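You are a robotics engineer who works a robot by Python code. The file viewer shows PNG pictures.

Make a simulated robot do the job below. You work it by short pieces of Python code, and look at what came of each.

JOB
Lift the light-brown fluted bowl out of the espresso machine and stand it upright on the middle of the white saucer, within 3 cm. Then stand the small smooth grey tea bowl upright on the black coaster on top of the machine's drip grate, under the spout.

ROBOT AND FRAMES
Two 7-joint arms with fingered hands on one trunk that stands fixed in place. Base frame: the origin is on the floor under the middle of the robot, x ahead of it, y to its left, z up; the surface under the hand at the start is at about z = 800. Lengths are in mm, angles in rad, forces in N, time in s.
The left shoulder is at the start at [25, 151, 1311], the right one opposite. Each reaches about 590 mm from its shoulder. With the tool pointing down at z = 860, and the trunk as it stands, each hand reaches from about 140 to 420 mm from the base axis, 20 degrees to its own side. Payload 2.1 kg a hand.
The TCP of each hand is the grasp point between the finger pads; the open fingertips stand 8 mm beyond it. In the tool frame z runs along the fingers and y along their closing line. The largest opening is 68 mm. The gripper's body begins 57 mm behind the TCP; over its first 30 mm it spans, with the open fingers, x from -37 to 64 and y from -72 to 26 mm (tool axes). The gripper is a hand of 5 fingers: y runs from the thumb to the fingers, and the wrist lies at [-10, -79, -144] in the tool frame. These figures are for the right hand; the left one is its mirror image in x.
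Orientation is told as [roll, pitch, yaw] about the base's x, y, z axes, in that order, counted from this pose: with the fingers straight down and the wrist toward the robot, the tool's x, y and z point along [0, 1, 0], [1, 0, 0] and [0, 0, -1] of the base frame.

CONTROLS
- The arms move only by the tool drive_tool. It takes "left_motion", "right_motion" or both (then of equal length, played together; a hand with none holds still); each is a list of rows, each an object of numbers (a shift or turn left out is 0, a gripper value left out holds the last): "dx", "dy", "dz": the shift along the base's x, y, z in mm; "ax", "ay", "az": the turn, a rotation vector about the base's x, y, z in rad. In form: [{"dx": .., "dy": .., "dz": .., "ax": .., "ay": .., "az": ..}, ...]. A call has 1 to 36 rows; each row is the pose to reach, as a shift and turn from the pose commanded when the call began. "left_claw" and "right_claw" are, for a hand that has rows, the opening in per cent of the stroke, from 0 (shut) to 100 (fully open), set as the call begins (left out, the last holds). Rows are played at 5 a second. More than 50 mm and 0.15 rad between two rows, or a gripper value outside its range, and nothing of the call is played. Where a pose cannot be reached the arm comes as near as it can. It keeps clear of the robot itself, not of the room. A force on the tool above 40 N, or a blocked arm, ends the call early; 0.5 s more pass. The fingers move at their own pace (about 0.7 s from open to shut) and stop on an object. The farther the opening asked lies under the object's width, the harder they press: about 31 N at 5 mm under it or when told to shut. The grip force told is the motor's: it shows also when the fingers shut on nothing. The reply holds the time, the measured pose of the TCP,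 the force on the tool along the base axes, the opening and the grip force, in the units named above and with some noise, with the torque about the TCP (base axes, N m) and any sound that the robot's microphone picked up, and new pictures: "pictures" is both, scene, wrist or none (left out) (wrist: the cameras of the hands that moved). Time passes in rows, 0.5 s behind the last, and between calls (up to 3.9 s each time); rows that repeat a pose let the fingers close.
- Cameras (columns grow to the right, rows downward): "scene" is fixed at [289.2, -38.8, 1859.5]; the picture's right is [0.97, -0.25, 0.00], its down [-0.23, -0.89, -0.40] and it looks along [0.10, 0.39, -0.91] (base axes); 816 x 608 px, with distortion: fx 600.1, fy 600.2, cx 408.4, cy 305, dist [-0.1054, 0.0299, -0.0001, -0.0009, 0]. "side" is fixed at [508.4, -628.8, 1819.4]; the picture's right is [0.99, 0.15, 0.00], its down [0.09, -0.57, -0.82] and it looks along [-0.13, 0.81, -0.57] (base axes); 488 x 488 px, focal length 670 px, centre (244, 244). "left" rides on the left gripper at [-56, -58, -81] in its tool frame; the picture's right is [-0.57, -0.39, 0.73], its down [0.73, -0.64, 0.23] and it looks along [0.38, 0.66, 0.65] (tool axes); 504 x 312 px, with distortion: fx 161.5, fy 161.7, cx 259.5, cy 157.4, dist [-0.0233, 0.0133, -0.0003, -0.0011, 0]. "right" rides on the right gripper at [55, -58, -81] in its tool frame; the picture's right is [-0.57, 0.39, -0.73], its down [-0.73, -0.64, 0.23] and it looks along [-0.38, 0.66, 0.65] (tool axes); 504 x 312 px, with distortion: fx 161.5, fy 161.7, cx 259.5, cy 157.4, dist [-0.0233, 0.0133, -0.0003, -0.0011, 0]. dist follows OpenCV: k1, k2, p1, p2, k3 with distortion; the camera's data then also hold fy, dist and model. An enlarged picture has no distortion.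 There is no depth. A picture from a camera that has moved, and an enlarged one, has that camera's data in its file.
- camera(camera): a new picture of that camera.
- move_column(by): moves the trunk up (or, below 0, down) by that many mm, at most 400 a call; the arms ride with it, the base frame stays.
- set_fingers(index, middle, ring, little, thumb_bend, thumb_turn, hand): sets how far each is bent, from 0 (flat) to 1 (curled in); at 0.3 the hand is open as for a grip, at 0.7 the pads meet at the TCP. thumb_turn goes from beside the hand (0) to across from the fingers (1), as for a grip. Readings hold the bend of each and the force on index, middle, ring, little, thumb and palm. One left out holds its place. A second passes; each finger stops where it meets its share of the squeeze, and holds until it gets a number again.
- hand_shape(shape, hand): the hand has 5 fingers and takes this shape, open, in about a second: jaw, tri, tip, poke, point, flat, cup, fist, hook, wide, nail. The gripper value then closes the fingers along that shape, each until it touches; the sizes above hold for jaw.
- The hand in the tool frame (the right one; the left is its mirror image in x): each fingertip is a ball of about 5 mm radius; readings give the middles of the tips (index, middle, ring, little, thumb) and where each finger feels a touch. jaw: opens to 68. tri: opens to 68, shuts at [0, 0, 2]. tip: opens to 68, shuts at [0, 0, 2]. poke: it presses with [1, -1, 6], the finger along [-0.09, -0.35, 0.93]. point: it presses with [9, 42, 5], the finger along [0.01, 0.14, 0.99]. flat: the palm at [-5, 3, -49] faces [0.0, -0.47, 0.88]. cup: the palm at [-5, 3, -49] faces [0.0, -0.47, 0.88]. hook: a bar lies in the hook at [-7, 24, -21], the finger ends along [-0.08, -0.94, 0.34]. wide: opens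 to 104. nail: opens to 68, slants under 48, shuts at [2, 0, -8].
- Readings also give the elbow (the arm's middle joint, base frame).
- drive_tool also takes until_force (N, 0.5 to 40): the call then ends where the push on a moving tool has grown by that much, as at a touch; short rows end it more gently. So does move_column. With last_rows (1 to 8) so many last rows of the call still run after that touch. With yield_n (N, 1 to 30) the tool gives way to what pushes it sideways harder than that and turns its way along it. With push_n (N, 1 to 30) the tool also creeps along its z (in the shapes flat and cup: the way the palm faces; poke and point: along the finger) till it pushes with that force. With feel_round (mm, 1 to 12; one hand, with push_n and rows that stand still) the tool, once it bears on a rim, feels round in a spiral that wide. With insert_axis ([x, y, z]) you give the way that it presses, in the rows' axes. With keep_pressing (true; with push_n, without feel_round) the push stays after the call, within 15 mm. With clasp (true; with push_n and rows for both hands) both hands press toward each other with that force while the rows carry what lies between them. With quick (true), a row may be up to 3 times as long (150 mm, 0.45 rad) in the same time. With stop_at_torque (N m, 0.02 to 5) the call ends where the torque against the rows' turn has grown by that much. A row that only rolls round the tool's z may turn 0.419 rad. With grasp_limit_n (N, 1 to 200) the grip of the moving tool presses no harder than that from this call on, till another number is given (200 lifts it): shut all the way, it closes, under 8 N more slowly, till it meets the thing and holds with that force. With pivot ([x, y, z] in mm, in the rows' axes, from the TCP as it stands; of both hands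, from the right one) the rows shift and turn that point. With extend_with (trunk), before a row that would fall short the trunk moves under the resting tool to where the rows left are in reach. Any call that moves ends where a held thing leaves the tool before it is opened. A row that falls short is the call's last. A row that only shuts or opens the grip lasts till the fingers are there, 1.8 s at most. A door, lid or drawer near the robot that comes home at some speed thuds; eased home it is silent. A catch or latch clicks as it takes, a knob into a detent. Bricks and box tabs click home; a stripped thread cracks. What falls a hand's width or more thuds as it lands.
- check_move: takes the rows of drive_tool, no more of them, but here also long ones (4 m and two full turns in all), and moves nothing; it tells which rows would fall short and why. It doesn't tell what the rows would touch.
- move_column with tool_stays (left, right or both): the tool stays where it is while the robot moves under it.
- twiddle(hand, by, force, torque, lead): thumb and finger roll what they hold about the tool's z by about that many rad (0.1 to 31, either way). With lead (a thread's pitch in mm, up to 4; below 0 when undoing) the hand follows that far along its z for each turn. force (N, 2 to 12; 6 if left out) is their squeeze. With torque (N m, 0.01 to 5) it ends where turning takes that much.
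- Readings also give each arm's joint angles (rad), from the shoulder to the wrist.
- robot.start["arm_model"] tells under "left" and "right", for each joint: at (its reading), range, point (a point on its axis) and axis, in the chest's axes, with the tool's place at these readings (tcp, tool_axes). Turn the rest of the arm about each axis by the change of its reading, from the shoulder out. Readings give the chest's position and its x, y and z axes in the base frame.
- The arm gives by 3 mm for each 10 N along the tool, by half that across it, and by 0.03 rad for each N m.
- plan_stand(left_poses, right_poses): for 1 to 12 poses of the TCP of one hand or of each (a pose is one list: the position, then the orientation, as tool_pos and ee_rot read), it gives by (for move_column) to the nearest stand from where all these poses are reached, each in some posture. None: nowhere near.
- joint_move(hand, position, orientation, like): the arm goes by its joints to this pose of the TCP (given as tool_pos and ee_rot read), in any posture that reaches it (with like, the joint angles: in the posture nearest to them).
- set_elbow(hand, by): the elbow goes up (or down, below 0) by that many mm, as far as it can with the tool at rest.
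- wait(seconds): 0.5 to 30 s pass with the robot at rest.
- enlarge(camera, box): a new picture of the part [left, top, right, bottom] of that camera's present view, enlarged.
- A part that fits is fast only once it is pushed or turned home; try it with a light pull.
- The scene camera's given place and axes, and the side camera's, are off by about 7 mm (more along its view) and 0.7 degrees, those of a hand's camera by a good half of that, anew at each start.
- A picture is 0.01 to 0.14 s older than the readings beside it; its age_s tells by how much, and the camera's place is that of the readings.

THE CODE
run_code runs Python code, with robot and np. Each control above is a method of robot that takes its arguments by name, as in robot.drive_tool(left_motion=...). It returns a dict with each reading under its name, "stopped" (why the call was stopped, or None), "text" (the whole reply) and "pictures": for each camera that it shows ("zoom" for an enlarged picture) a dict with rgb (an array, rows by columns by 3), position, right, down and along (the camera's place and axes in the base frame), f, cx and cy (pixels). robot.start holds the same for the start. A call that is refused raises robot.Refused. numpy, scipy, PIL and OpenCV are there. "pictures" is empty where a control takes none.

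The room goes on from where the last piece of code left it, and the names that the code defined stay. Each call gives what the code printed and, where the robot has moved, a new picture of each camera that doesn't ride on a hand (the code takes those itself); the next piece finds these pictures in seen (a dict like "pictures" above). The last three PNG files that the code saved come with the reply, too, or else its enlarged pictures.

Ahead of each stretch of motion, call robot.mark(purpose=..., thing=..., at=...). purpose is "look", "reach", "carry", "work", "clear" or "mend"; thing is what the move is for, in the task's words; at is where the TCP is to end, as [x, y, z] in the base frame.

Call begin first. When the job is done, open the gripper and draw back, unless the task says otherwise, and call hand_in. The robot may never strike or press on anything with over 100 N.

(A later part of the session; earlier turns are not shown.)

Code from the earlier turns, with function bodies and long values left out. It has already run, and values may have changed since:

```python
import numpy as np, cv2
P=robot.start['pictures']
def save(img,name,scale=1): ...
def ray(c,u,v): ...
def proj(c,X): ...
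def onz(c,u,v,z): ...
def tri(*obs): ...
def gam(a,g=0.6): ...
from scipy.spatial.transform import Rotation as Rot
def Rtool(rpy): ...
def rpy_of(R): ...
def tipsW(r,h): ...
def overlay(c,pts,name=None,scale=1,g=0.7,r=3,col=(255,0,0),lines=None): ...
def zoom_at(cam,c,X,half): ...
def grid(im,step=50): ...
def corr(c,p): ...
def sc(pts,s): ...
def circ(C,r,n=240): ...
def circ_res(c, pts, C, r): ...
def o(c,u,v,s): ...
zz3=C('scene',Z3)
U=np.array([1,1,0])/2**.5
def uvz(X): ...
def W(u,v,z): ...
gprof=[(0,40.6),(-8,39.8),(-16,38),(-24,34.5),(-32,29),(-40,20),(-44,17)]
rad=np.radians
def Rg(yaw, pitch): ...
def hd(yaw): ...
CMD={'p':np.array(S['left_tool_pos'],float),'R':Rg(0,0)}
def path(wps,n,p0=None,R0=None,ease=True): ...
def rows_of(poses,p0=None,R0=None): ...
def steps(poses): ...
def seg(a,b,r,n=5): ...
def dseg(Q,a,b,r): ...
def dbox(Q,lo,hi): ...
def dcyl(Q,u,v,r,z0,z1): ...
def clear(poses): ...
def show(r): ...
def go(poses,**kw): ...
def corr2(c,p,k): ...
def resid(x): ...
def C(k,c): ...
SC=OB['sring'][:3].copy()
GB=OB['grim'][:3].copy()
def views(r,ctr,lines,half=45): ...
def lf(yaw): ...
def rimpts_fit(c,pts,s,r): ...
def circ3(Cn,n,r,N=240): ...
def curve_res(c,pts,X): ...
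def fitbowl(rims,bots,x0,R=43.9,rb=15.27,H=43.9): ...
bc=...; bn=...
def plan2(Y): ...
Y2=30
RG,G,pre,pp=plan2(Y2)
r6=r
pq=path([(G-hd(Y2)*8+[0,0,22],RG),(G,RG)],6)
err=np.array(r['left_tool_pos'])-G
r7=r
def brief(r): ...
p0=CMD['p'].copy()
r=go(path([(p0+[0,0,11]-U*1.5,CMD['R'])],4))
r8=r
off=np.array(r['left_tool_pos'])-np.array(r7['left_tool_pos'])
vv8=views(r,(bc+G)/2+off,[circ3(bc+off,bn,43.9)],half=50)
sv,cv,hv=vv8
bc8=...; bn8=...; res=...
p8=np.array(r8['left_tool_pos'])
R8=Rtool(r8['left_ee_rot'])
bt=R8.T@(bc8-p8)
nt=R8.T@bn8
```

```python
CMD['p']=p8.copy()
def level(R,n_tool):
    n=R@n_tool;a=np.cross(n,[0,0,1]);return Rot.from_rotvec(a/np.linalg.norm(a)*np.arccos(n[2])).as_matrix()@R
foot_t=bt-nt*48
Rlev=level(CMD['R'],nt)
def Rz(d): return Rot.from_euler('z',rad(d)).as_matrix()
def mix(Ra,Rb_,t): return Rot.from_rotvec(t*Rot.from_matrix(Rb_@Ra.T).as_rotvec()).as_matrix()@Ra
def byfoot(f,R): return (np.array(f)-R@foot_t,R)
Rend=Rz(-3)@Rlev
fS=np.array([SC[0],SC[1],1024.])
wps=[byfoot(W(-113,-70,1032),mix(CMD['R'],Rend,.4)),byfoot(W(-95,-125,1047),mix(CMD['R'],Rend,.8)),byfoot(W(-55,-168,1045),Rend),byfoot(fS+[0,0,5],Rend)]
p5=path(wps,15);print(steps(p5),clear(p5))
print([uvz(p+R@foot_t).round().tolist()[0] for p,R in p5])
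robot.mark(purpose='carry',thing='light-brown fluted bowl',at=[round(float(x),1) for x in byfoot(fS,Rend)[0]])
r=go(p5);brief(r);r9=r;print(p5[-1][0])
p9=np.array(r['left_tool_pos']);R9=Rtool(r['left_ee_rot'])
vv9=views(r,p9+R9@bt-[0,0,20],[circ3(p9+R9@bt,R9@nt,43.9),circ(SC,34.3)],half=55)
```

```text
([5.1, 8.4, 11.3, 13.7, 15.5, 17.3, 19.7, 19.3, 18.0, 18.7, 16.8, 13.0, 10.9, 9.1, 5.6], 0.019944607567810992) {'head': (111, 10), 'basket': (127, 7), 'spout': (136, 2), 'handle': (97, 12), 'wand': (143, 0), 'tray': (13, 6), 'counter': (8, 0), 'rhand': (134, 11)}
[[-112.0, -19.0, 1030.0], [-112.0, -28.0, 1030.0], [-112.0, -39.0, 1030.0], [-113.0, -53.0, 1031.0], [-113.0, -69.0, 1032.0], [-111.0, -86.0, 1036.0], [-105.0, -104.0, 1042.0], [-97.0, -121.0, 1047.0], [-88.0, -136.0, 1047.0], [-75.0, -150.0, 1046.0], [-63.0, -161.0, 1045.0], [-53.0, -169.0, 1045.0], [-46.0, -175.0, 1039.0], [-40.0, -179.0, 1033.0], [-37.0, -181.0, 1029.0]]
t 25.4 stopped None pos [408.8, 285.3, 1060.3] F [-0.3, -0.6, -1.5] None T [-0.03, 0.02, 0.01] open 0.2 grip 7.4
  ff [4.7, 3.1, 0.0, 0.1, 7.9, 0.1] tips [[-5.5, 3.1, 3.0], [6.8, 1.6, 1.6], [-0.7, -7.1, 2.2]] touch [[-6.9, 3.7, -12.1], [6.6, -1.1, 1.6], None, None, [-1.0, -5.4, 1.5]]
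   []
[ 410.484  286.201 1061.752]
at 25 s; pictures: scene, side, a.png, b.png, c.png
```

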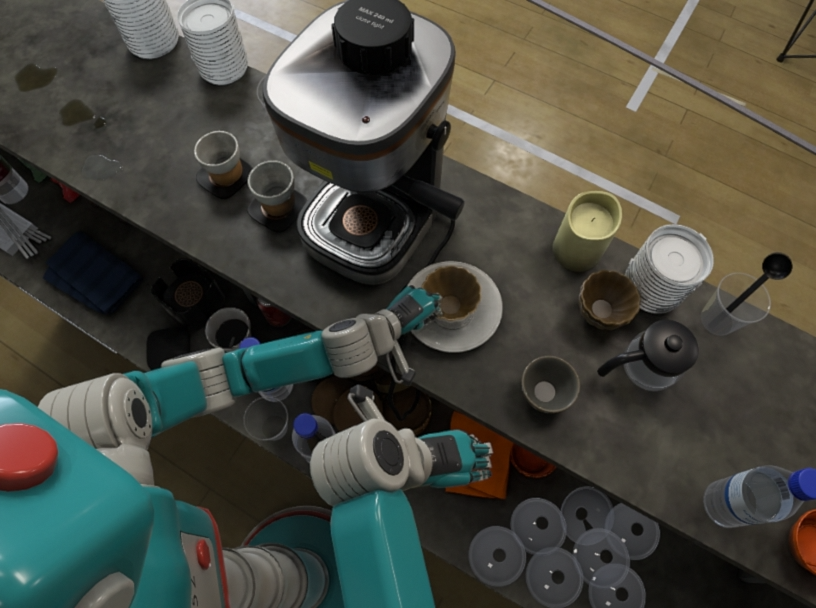

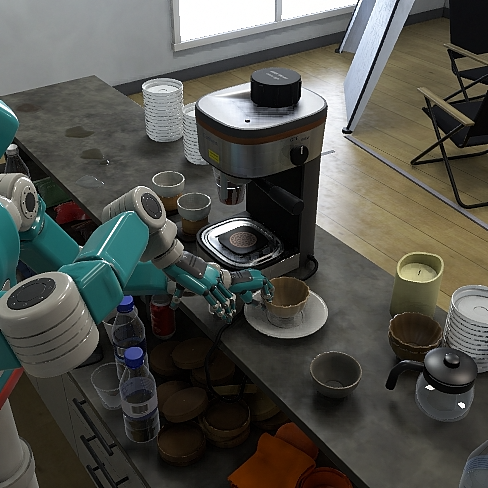

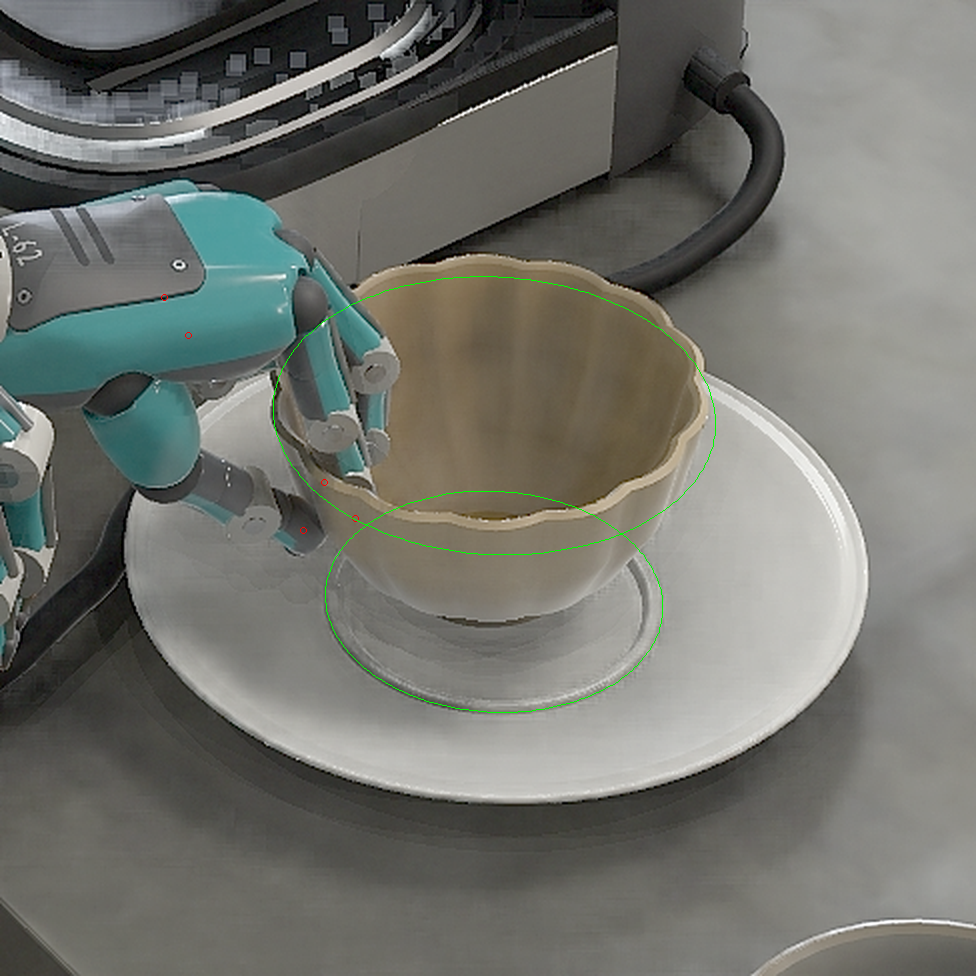

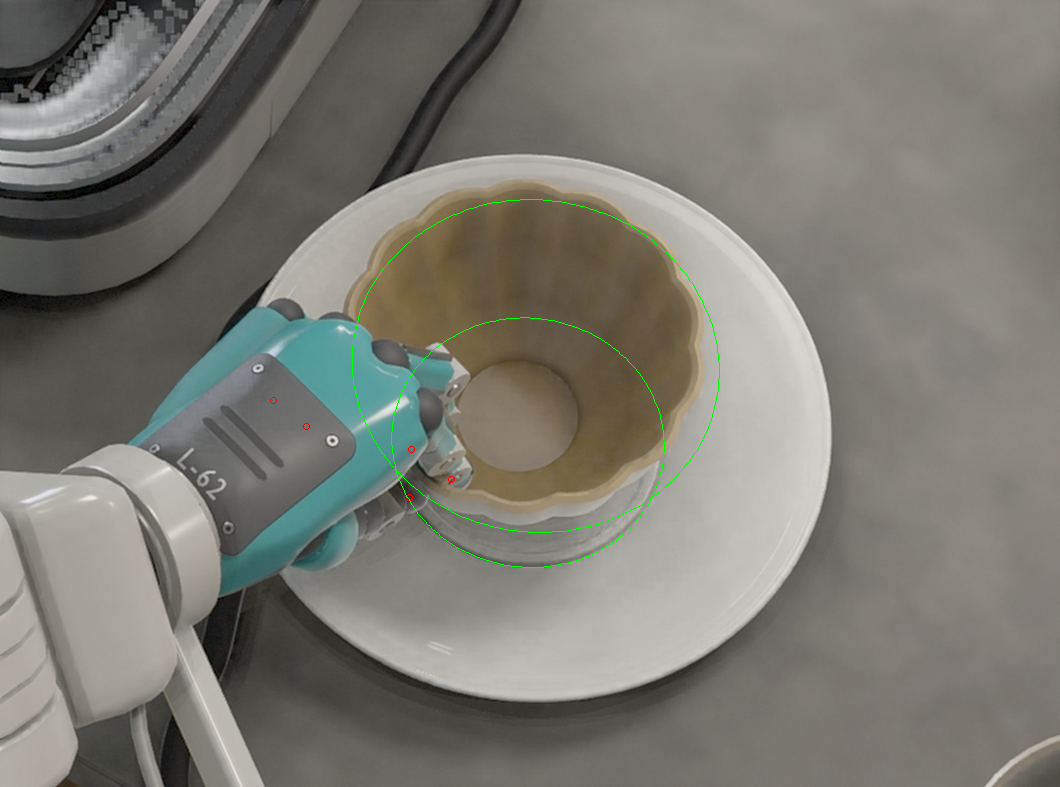

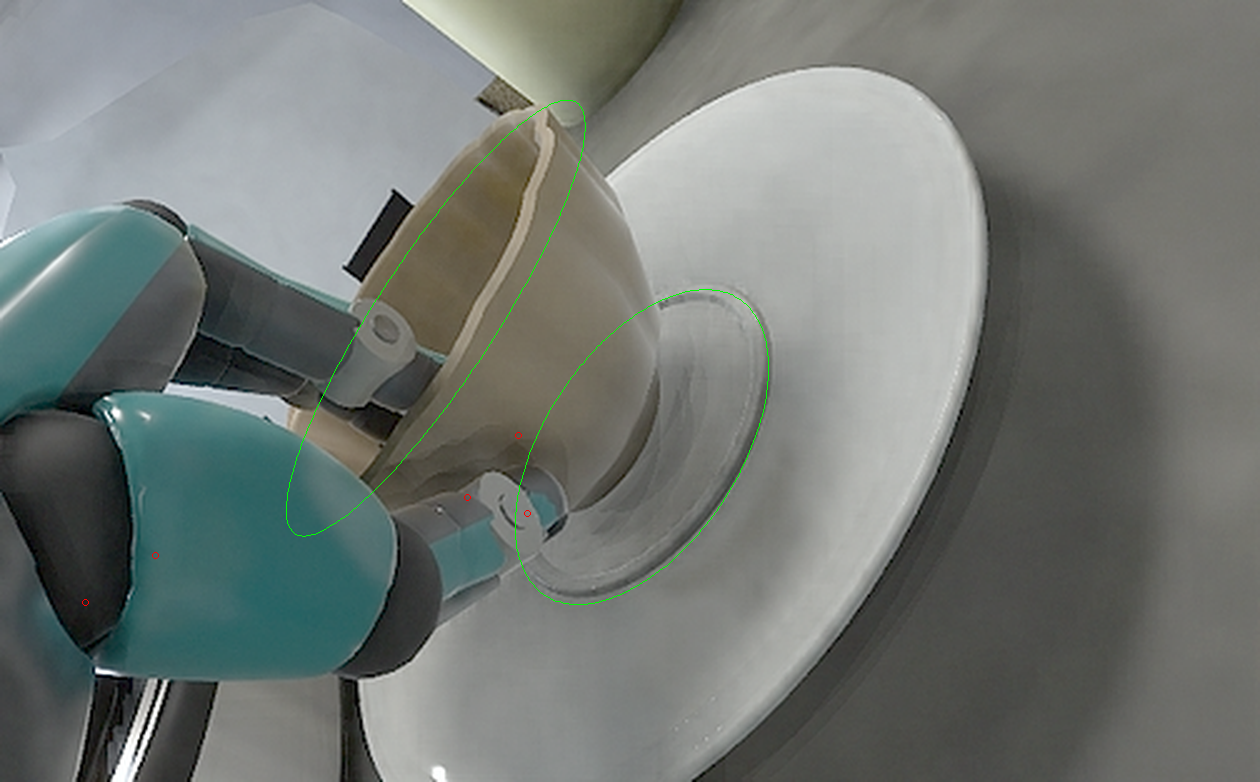

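```python
sv,cv,hv=vv9
bc9,bn9,res=fitbowl([(cv,sc([(344,303),(378,237),(445,192),(525,180),(605,200),(672,252),(701,320),(698,395),(665,452),(600,497),(520,511)],1.3)),(sv,sc([(272,410),(300,460),(410,521),(510,529),(620,500),(680,462),(709,410),(700,355),(660,305),(575,266),(480,254),(390,268)],2)),(hv,sc([(540,103),(554,142),(533,215),(497,292),(445,372),(390,445),(380,265),(470,155)],2.5))],[(cv,sc([(520,361),(578,415),(520,471)],1.3))],[440,302,1078,0,0])
print(bc9,bn9,np.degrees(np.arccos(bn9[2])),res)
foot9=bc9-bn9*48;print('foot',foot9,'low',circ3(foot9,bn9,17)[:,2].min(),SC)
print('in tool',R9.T@(bc9-p9),R9.T@bn9)
```

```text
[ 438.35   304.847 1077.922] [-0.02  -0.002  1.   ] 1.1602163915648374 [ 0.2  0.7  0.4 -0.2 -0.4 -0.2 -0.8 -0.4 -0.4 -0.4 -0.3 -0.3  0.   0.5  0.1 -0.6  0.   0.3  0.1  0.3 -0.2 -0.3 -0.6  1.9  0.8  0.5  0.4 -0.4 -0.9  0.2 -0.1
 -0.1  0.5 -0.3]
foot [ 439.318  304.932 1029.932] low 1029.5876409359626 [ 441.904  300.926 1026.2  ]
in tool [ 3.174 39.394  1.961] [-0.027  0.477 -0.878]
at 25 s; pictures: none, as the robot has not moved
```

```python
p0=CMD['p'].copy();d=np.array([SC[0],SC[1],1023.6])-foot9
robot.mark(purpose='carry',thing='light-brown fluted bowl',at=[round(float(x),1) for x in p9+d])
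ps=[(p0+d*[.7,.7,.35],CMD['R']),(p0+d*[1,1,.7],CMD['R']),(p0+d,CMD['R'])]
r=go(ps,until_force=2.5);brief(r);r10=r
pA=np.array(r['left_tool_pos']);off=pA-p9
vv10=views(r,bc9+off-[0,0,20],[circ3(bc9+off,bn9,43.9),circ3(foot9+off,bn9,17)],half=55)
```

```text
t 26.9 stopped stopped in row 3 (left hand): the force on the tool changed by as much as was asked; the commanded pose now lies on the row's line, as far along as the tool got pos [413.2, 280.0, 1055.4] F [0.5, -0.2, 0.1] None T [0.02, -0.02, 0.03] open 1.2 grip 7.9
  ff [3.4, 3.7, 0.0, 0.0, 6.3, 0.0] tips [[-5.7, 3.1, 3.1], [7.4, 2.8, 1.9], [-0.3, -6.8, 2.6]] touch [[-5.7, 0.5, 3.9], [7.0, -0.8, 2.4], None, None, [-1.1, -3.5, 0.7]]
   ["stopped in row 3 (left hand): the force on the tool changed by as much as was asked; the commanded pose now lies on the row's line, as far along as the tool got"]
at 27 s; pictures: scene, side, a.png, b.png, c.png
```

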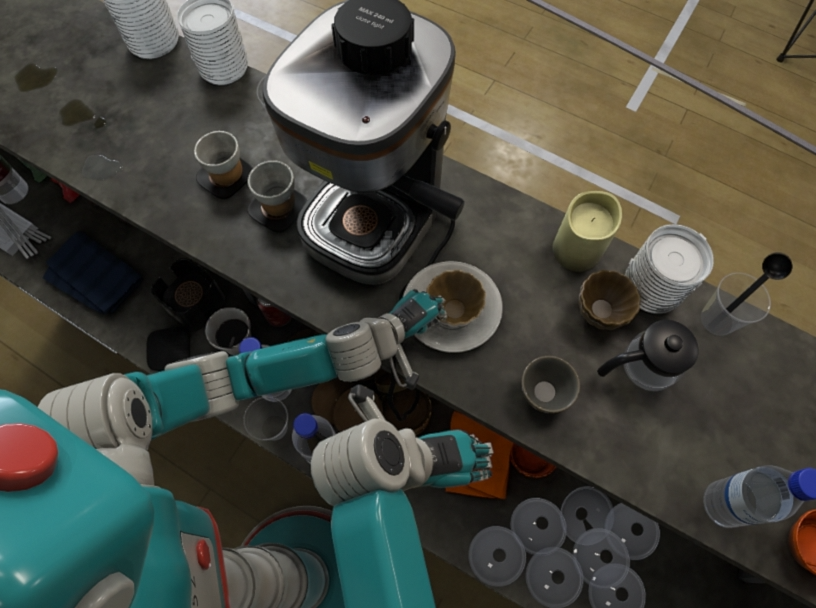

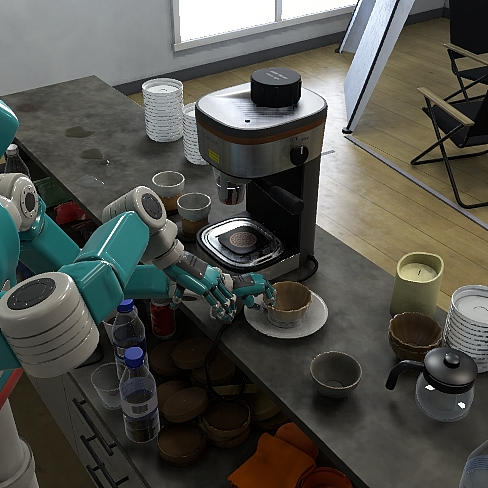

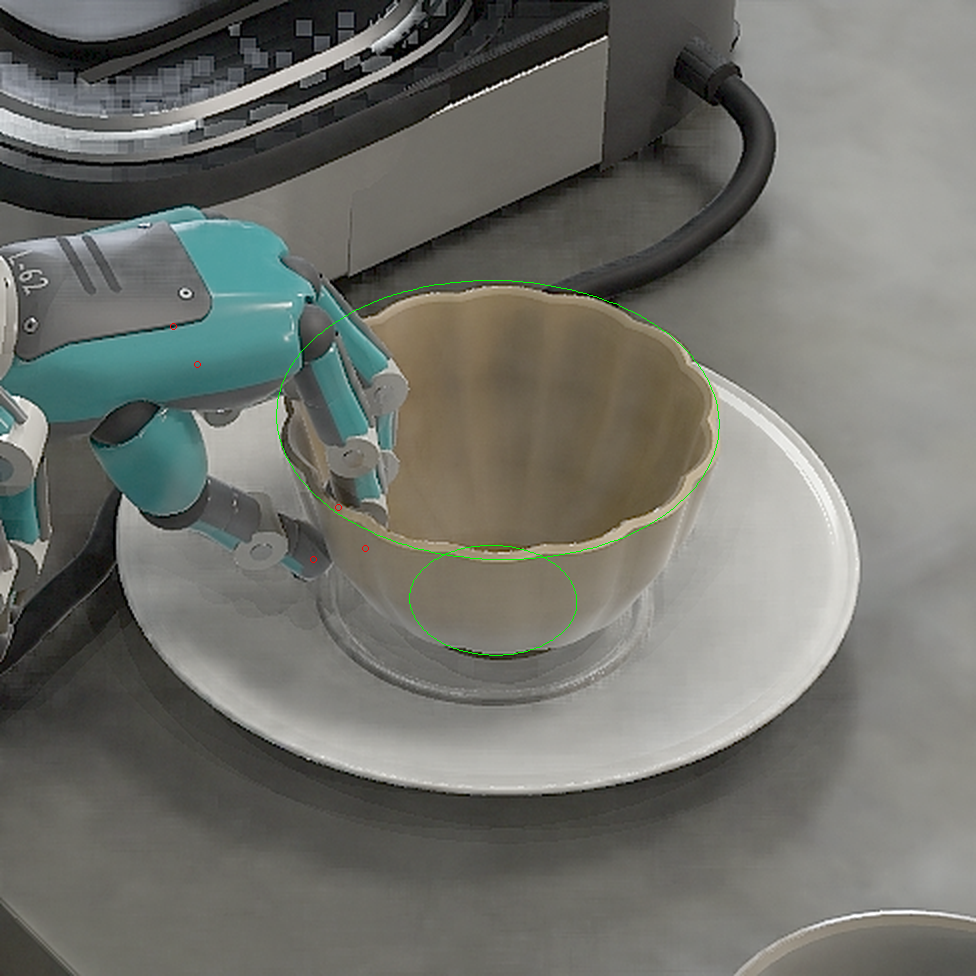

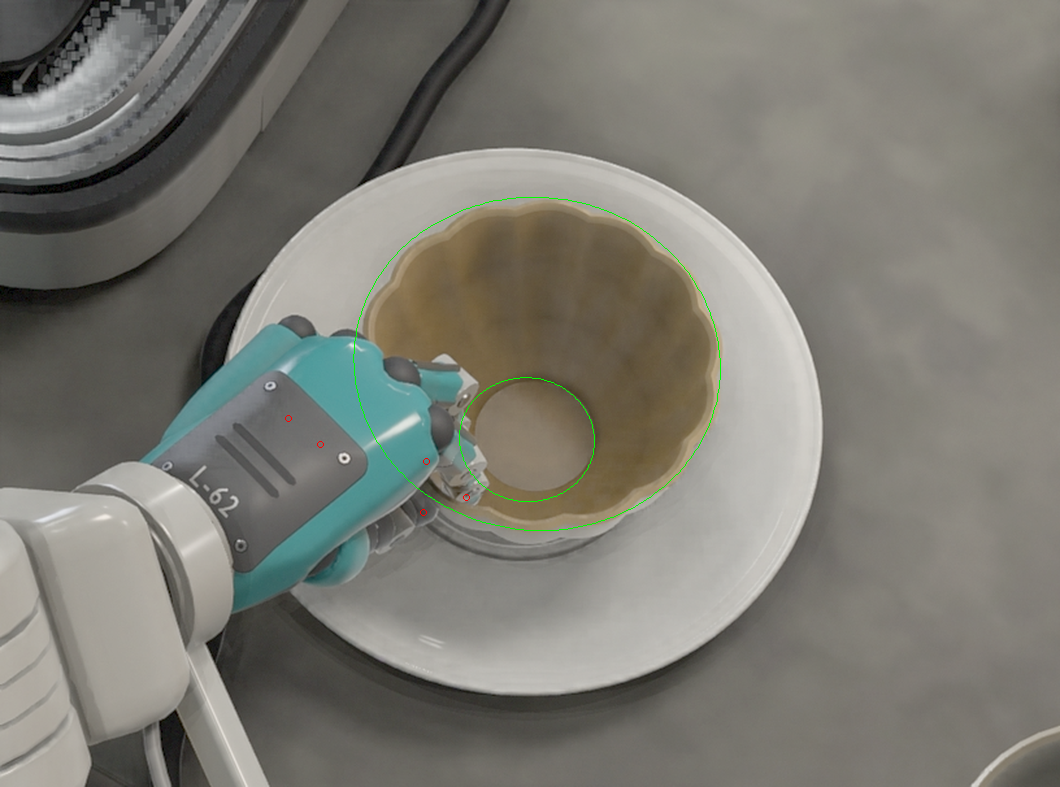

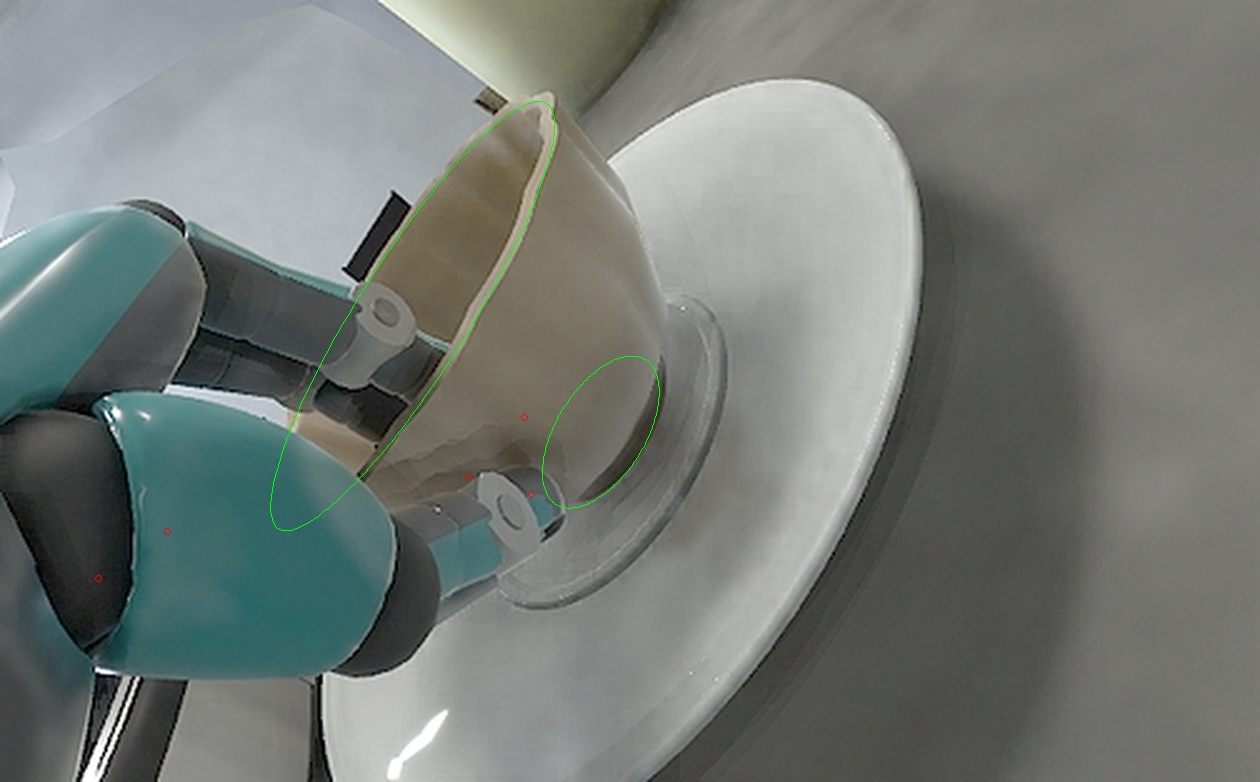

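```python
YG,PG=0,26
GG=GB-hd(YG)*37+[0,0,-15.5];RGG=Rg(YG,PG)
preG=GG-hd(YG)*22+[0,0,44]
p0=CMD['p'].copy();R0_=CMD['R']
up=p0-hd(27)*14+[0,0,38]
p6=path([(p0-hd(27)*6+[0,0,20],R0_),(p0-hd(27)*15+[2,-8,44],Rg(24,28)),(np.array([440,200,1108.]),Rg(9,27)),(preG,RGG)],13)
print(steps(p6),clear(p6+[(GG,RGG)]))
# thumb and fingers against the fluted bowl on the way out
fc=foot9+off+[0,0,48]
tt=np.array(r6['left_fingertips'])[[0,1,4]]
for p,R in p6[:8]:
    X=p+tt@R.T;print(np.hypot(*(X-fc)[:,:2].T).round(),(X[:,2]-fc[2]).round())
print(robot.check_move(left_motion=rows_of(p6+[(GG,RGG)]))['text'])
robot.mark(purpose='clear',thing='light-brown fluted bowl',at=[round(float(x),1) for x in up])
r=go([(p0,R0_)],left_claw=50);brief(r)
if r['left_opening']>28 and max(r['left_finger forces'])<0.6:
    robot.mark(purpose='reach',thing='small smooth grey tea bowl',at=[round(float(x),1) for x in GG])
    r=go(p6);brief(r);print(preG)
r11=r
vv11=views(r,(GB+preG)/2,[circ(GB+[0,0,dz],r_) for dz,r_ in gprof[:5]],half=55)
```

```text
([7.0, 11.3, 15.8, 14.8, 12.2, 20.2, 24.1, 22.0, 19.1, 17.5, 14.8, 11.0, 6.6], 0.07457353108537532) {'head': (101, 3), 'basket': (138, 2), 'spout': (155, 2), 'handle': (79, 3), 'wand': (230, 1), 'tray': (65, 0), 'counter': (2, 13), 'rhand': (51, 12)}
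[19. 19. 56.] [ -2.  -3. -23.]
[22. 22. 59.] [  9.   8. -12.]
[28. 28. 65.] [23. 22.  3.]
[37. 34. 72.] [35. 34. 15.]
[47. 40. 77.] [39. 37. 19.]
[62. 53. 83.] [41. 40. 22.]
[83. 73. 93.] [43. 42. 23.]
[105.  93. 106.] [43. 42. 24.]
every row is in reach
left fingertips at the last pose, as now bent (base frame): [[503.0, 138.0, 1047.0], [503.0, 151.0, 1047.0], [478.0, 160.0, 1085.0], [476.0, 168.0, 1089.0], [494.0, 144.0, 1043.0]]
t 28.0 stopped None pos [412.7, 280.5, 1055.2] F [0.8, -0.1, 0.2] [-0.04, 0.29, -0.06] T [-0.02, 0.02, 0.0] open 33.1 grip 0.1
  ff [0.0, 0.0, 0.0, 0.0, 0.1, 0.0] tips [[-6.0, 21.6, 2.8], [5.6, 21.0, 2.1], [-0.1, -21.9, 1.5]] touch None
   []
t 31.0 stopped None pos [477.9, 143.4, 1091.1] F [0.3, -0.1, 0.6] None T [0.0, -0.01, 0.03] open 33.8 grip 0.0
  ff [0.1, 0.0, 0.1, 0.0, 0.0, 0.1] tips [[-6.0, 21.6, 2.8], [5.6, 21.0, 2.1], [1.1, -23.6, 2.3]] touch None
   []
[ 477.385  142.543 1091.018]
at 31 s; pictures: scene, side, a.png, b.png, c.png
```

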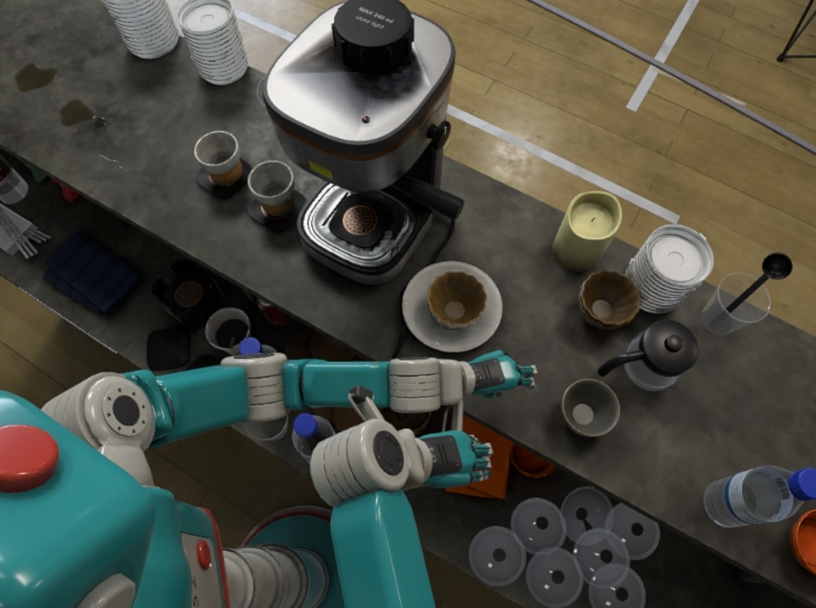

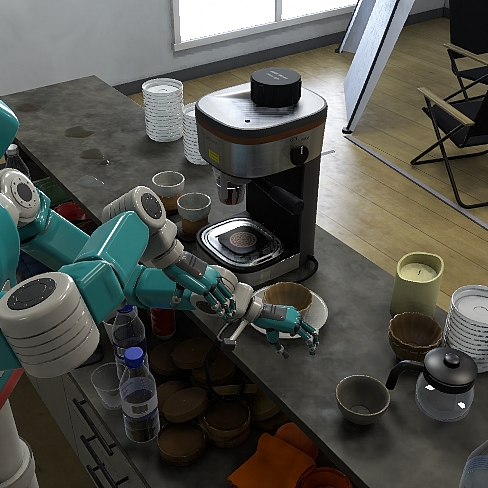

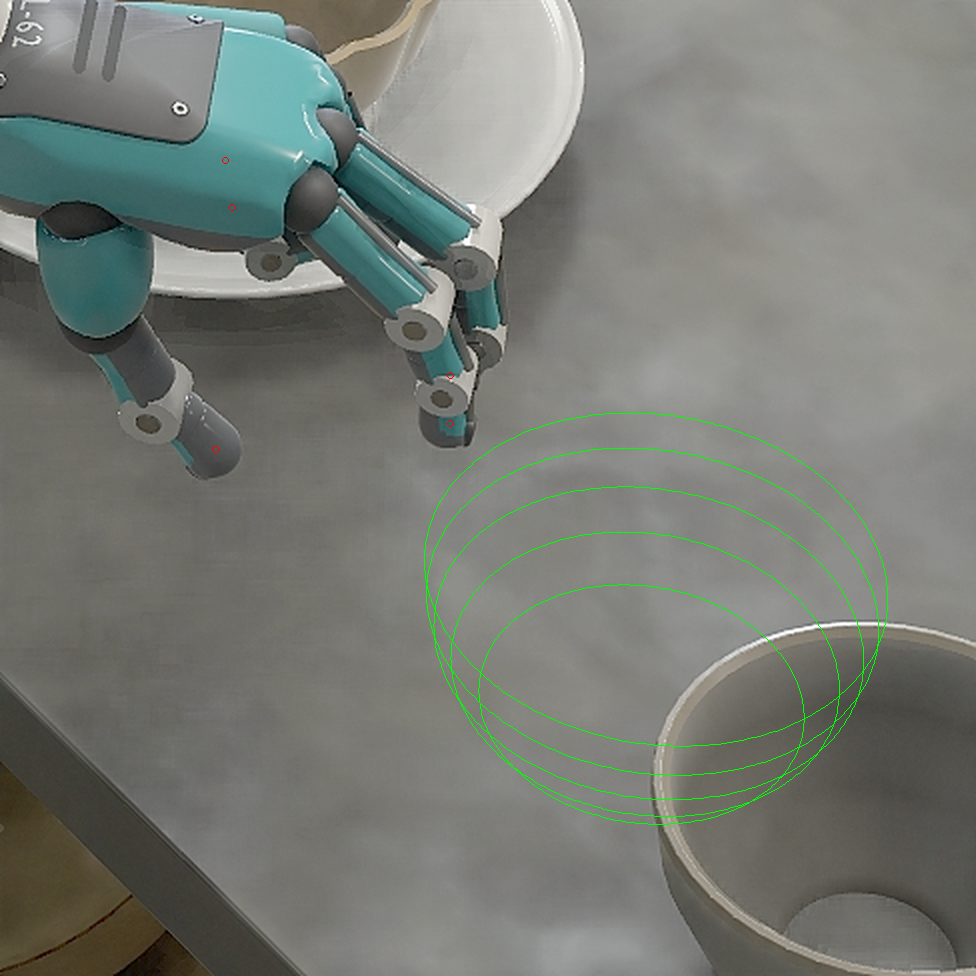

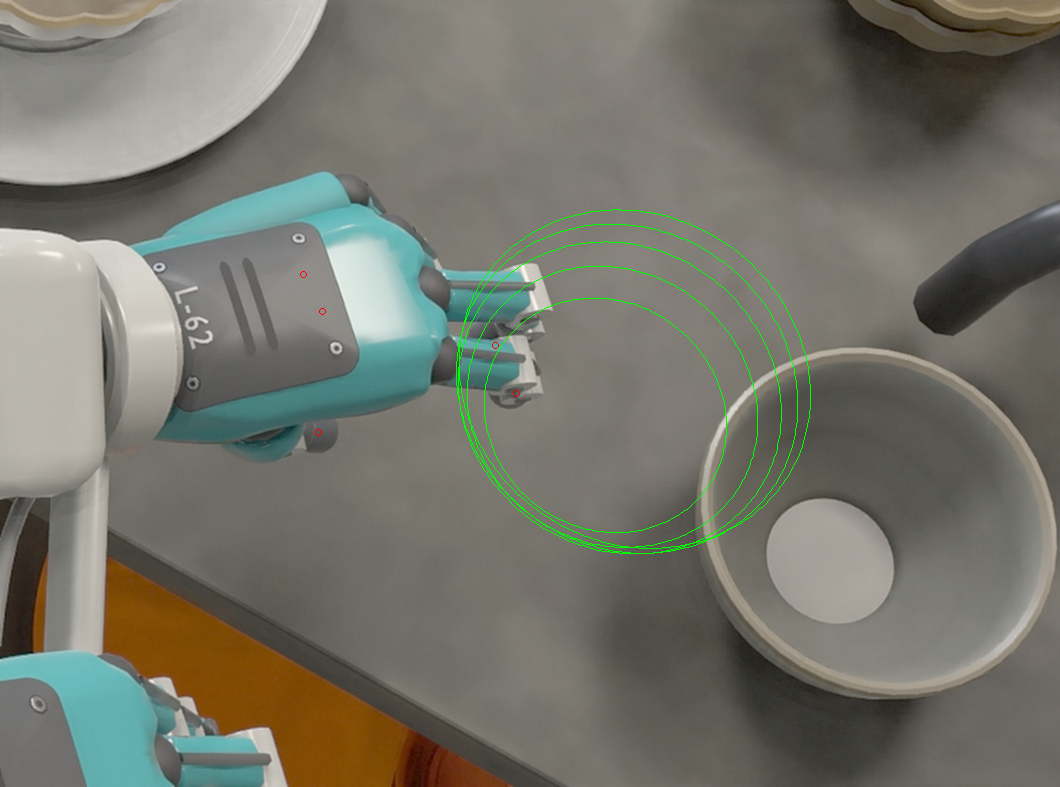

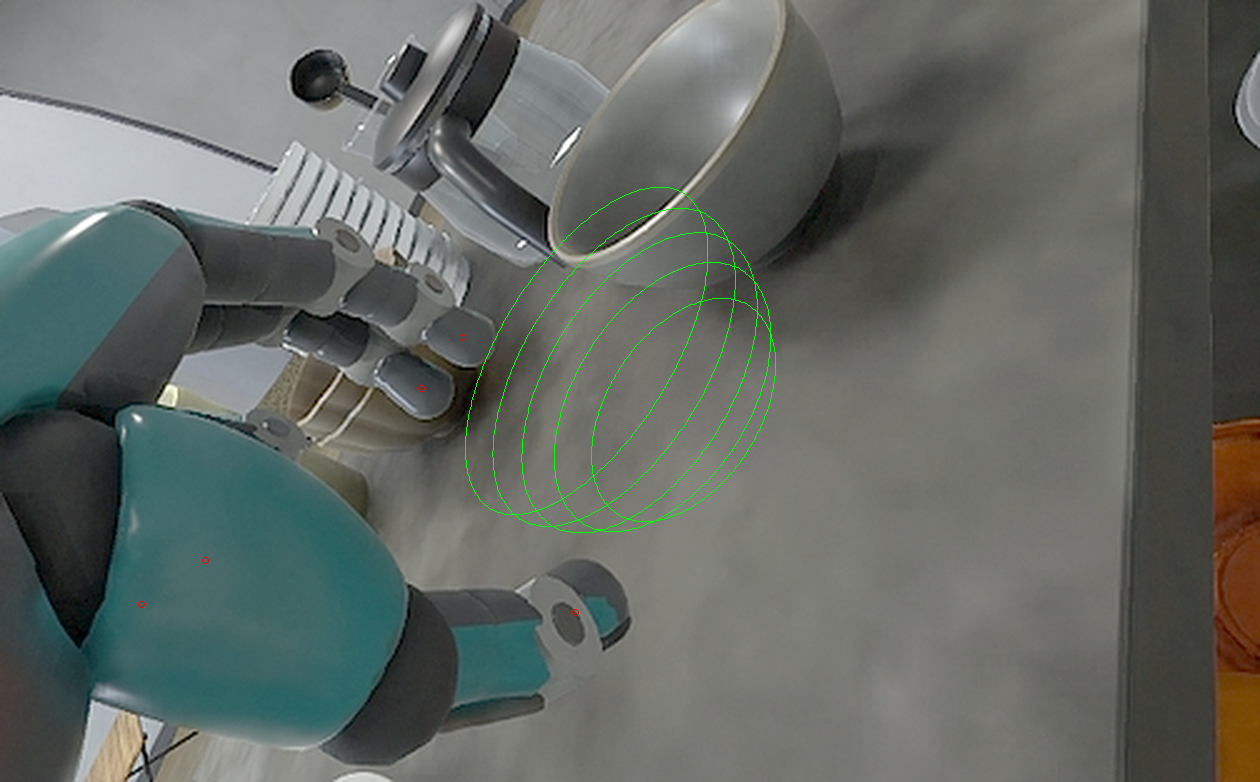

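```python
print(r11['text'][:900])
K1=C('scene',robot.enlarge(camera='scene', box=[530,340,666,442])['pictures']['zoom'])
K2=C('side',robot.enlarge(camera='side', box=[325,345,425,445])['pictures']['zoom'])
overlay(K1,None,'a.png',scale=1.3,g=0.6);overlay(K2,None,'b.png',scale=2,g=0.6)
now=robot.camera(camera='scene')['pictures']['scene']['rgb']
dif=np.abs(cv2.GaussianBlur(now,(3,3),0).astype(int)-cv2.GaussianBlur(P['scene']['rgb'],(3,3),0)).max(2)
save(np.clip(dif*4,0,255).astype(np.uint8),'c.png')
```

```text
t: 31.0
left_tool_pos: [477.9, 143.4, 1091.1]
left_ee_rot: [0.004, -0.453, -0.001]
left_wrist_force: [0.3, -0.1, 0.6]
left_ft_torque: [0.0, -0.01, 0.03]
left_opening: 33.8
left_gripper_force: 0.0
left_shape: tri
left_bend: [0.5, 0.5, 0.95, 0.96, 0.5, 1.0]
left_finger forces: [0.1, 0.0, 0.1, 0.0, 0.0, 0.1]
left_fingertips: [[-6.0, 21.6, 2.8], [5.6, 21.0, 2.1], [16.7, -5.0, -36.8], [24.7, -5.3, -41.0], [1.1, -23.6, 2.3]]
left_joint angles: [0.545, 0.325, -0.374, 1.538, 0.065, -0.887, 0.443]
left_elbow: [148.1, 212.7, 1140.4]
right_tool_pos: [348.3, 56.5, 1235.2]
right_ee_rot: [-0.002, 0.003, -0.001]
right_wrist_force: [-0.1, -0.3, 0.8]
right_ft_torque: [0.01, -0.04, -0.02]
right_opening: 67.8
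right_gripper_force: 0.0
right_shape: jaw
right_bend: [0.3, 0.3, 0.3, 0.3, 0.3, 0.97]
right_finger forces: [0.0, 0.0, 0.1, 0.0, 0.0, 0.1]
right_fingertips: [[3.8, 38.1, 1.4], [-6.7, 38.3, 2.8], [-18.5
at 31 s; pictures: a.png, b.png, c.png
```

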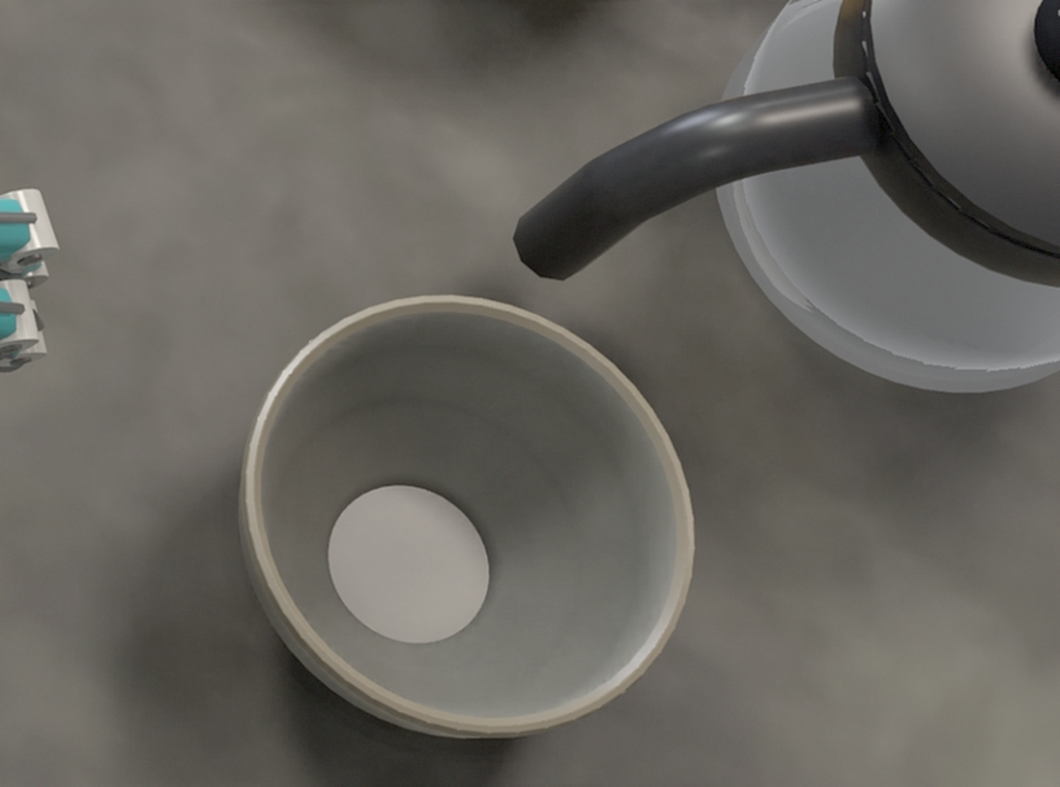

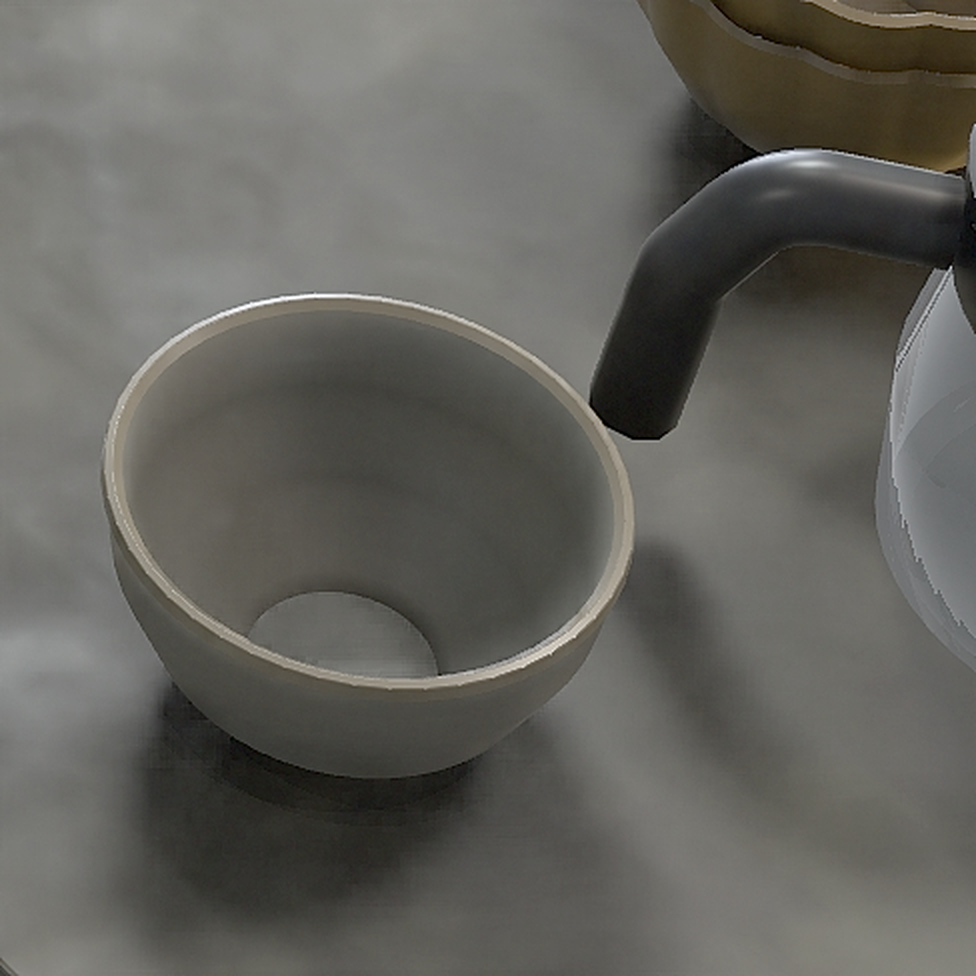

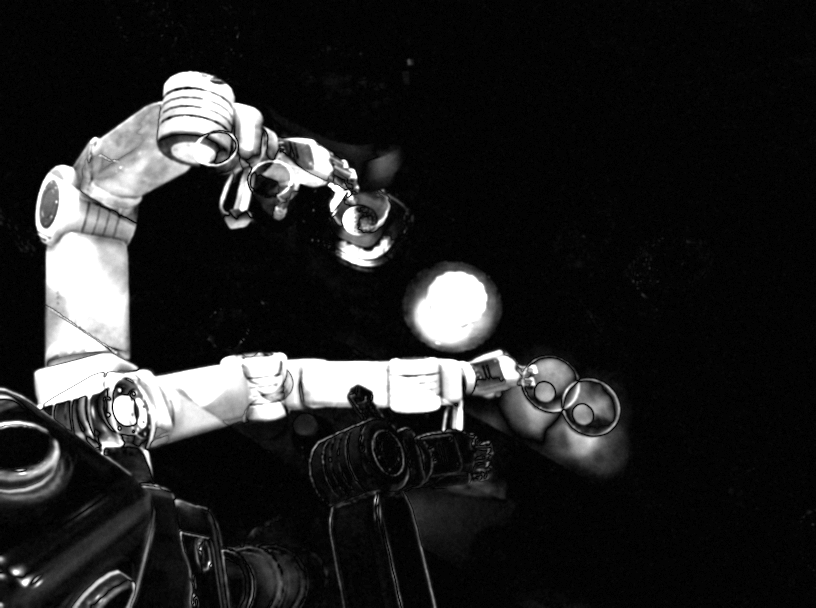

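```python
hv=vv11[2]
gc,gn,res=fitbowl([(K1,sc([(244,490),(440,294),(695,540),(490,732),(300,350),(625,692),(620,368)],1.3)),(K2,sc([(102,480),(325,293),(635,520),(400,692),(220,640)],2)),(hv,sc([(549,230),(590,268),(690,205),(787,30),(620,82)],2.5))],[(K1,sc([(328,555),(397,485),(490,572),(418,643)],1.3)),(K2,sc([(328,591),(438,665)],2))],[580,100,1062,0,0],R=40.6,rb=15.33,H=41.2)
print(gc,gn,res,uvz(gc),np.linalg.norm(gc-GB))
for p,q in[((546,248),(636,415)),((615,195),(680,270)),((740,135),(795,200)),((860,115),(950,222))]:
    X,e=tri(o(K1,*p,1.3),o(K2,*q,2));print('pot handle',X,(X-gc).round(),e)
GB2=gc.copy()
CMD['p']=np.array(r11['left_tool_pos'],float)
def clear_r(poses): return clear(poses)['rhand']
for Y in(0,-8,-15,-22):
    for Pp in (26,):
        Gx=GB2-hd(Y)*37+[0,0,-15.5];Rx=Rg(Y,Pp)
        ps=[(Gx-hd(Y)*22+[0,0,44],Rx),(Gx,Rx),(Gx+[0,0,12],Rx),(Gx-hd(Y)*25+[0,0,40],Rx)]
        wr=Gx+Rx@[10,-79,-144]
        print(Y,Gx.round(),wr.round(),round(np.linalg.norm(wr-[26,150,1311])),clear_r(ps),robot.check_move(left_motion=rows_of(ps))['text'].split('\nleft fingertips')[0])
```

```text
[ 578.737   97.049 1061.736] [-0.012  0.002  1.   ] [-0.5 -0.2  0.1 -0.4 -0.4  0.3  0.2  0.2  0.3 -0.2  0.1 -0.1 -0.   0.2  0.8 -0.2 -0.1 -0.2 -0.2 -0.  -0.1  0.6 -0.5] [[ -84.213 -421.789 1061.736]] 62.16090180511834
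pot handle [ 623.391  145.873 1033.513] [ 45.  49. -28.] [0.5, 0.5]
pot handle [ 625.838  144.756 1067.781] [47. 48.  6.] [0.7, 0.7]
pot handle [ 642.493  144.733 1086.786] [64. 48. 25.] [0.9, 0.9]
pot handle [ 665.582  142.915 1087.13 ] [87. 46. 25.] [0.3, 0.3]
0 [ 542.   97. 1046.] [ 408.  107. 1141.] 420 (7, 0) every row is in reach
-8 [ 542.  102. 1046.] [ 411.  131. 1141.] 421 (27, 0) every row is in reach
-15 [ 543.  107. 1046.] [ 416.  151. 1141.] 425 (47, 0) every row is in reach
-22 [ 544.  111. 1046.] [ 424.  170. 1141.] 433 (68, 0) left hand would fall short: row 2, 3 (row 2: the arm is stretched; short by 11.0 mm and 0.0 rad; another posture of the arm reaches the last pose; with extend_with the robot looks for a place from which the rows are in reach)
at 31 s; pictures: scene, side
```

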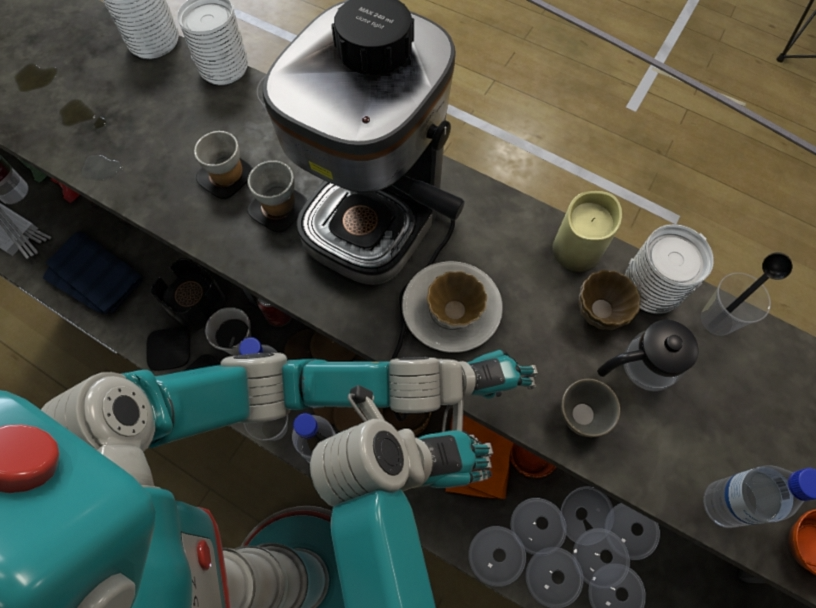

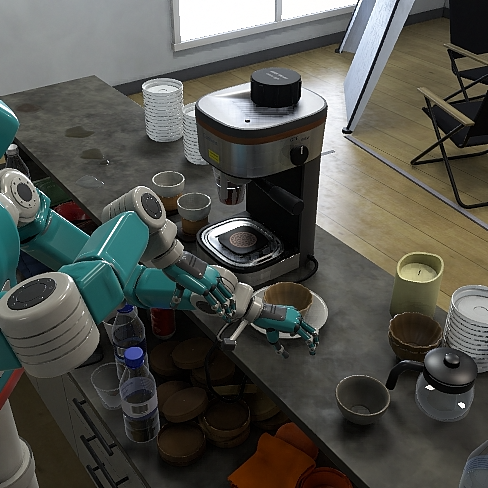

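```python
YG,PG=-7,26.5
GG=GB2-hd(YG)*37+[0,0,-15];RGG=Rg(YG,PG)
p7=path([(GG-hd(YG)*30+[0,7,37],Rg(-6,PG)),(GG-hd(YG)*9+[0,0,20],RGG),(GG,RGG)],10)
print(steps(p7),clear(p7))
tt=np.array(r11['left_fingertips'])[[0,1,4]]
for p,R in p7:
    X=p+tt@R.T;print(np.hypot(*(X-GB2)[:,:2].T).round(),(X[:,2]-GB2[2]).round())
ck=robot.check_move(left_motion=rows_of(p7))['text'];print(ck)
if ck.startswith('every'):
    robot.mark(purpose='reach',thing='small smooth grey tea bowl',at=[round(float(x),1) for x in GG])
    r=go(p7);brief(r);print(GG,r['left_ee_rot'],r['left_joint angles'],r['chest position'],r['right_tool_pos']);r12=r
    vv12=views(r,(GB2+GG)/2,[circ(GB2+[0,0,dz],r_) for dz,r_ in gprof[:1]],half=55)
```

```text
([4.4, 7.7, 10.3, 11.9, 12.5, 14.2, 13.7, 10.4, 8.3, 4.8], 0.02642913496437809) {'head': (160, 0), 'basket': (226, 0), 'spout': (253, 0), 'handle': (154, 0), 'wand': (330, 0), 'tray': (170, 0), 'counter': (1, 9), 'rhand': (34, 4)}
[ 86.  92. 126.] [36. 37. 17.]
[ 78.  84. 119.] [36. 36. 16.]
[ 69.  74. 110.] [35. 35. 15.]
[58. 62. 99.] [32. 33. 13.]
[47. 50. 89.] [29. 30. 10.]
[36. 38. 77.] [23. 23.  3.]
[27. 28. 67.] [13. 14. -6.]
[22. 22. 62.] [  4.   5. -15.]
[19. 19. 58.] [ -3.  -3. -23.]
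[17. 18. 57.] [ -8.  -8. -28.]
every row is in reach
left fingertips at the last pose, as now bent (base frame): [[562.0, 94.0, 1055.0], [562.0, 106.0, 1055.0], [523.0, 121.0, 1078.0], [522.0, 129.0, 1082.0], [522.0, 105.0, 1035.0]]
t 33.6 stopped None pos [543.0, 102.1, 1046.4] F [1.4, 0.2, -0.1] None T [-0.02, 0.0, -0.02] open 34.5 grip 0.1
  ff [0.2, 0.0, 0.1, 0.1, 0.0, 0.1] tips [[-6.0, 21.6, 2.8], [4.8, 22.9, 2.9], [1.1, -23.6, 2.3]] touch None
   []
[ 542.013  101.558 1046.736] [0.003, -0.463, -0.12] [0.93, 0.079, -0.503, 0.588, 0.197, -0.328, 0.265] [10.8, 1.9, 1310.4] [347.2, 55.7, 1233.6]
at 34 s; pictures: scene, side, a.png, b.png, c.png
```

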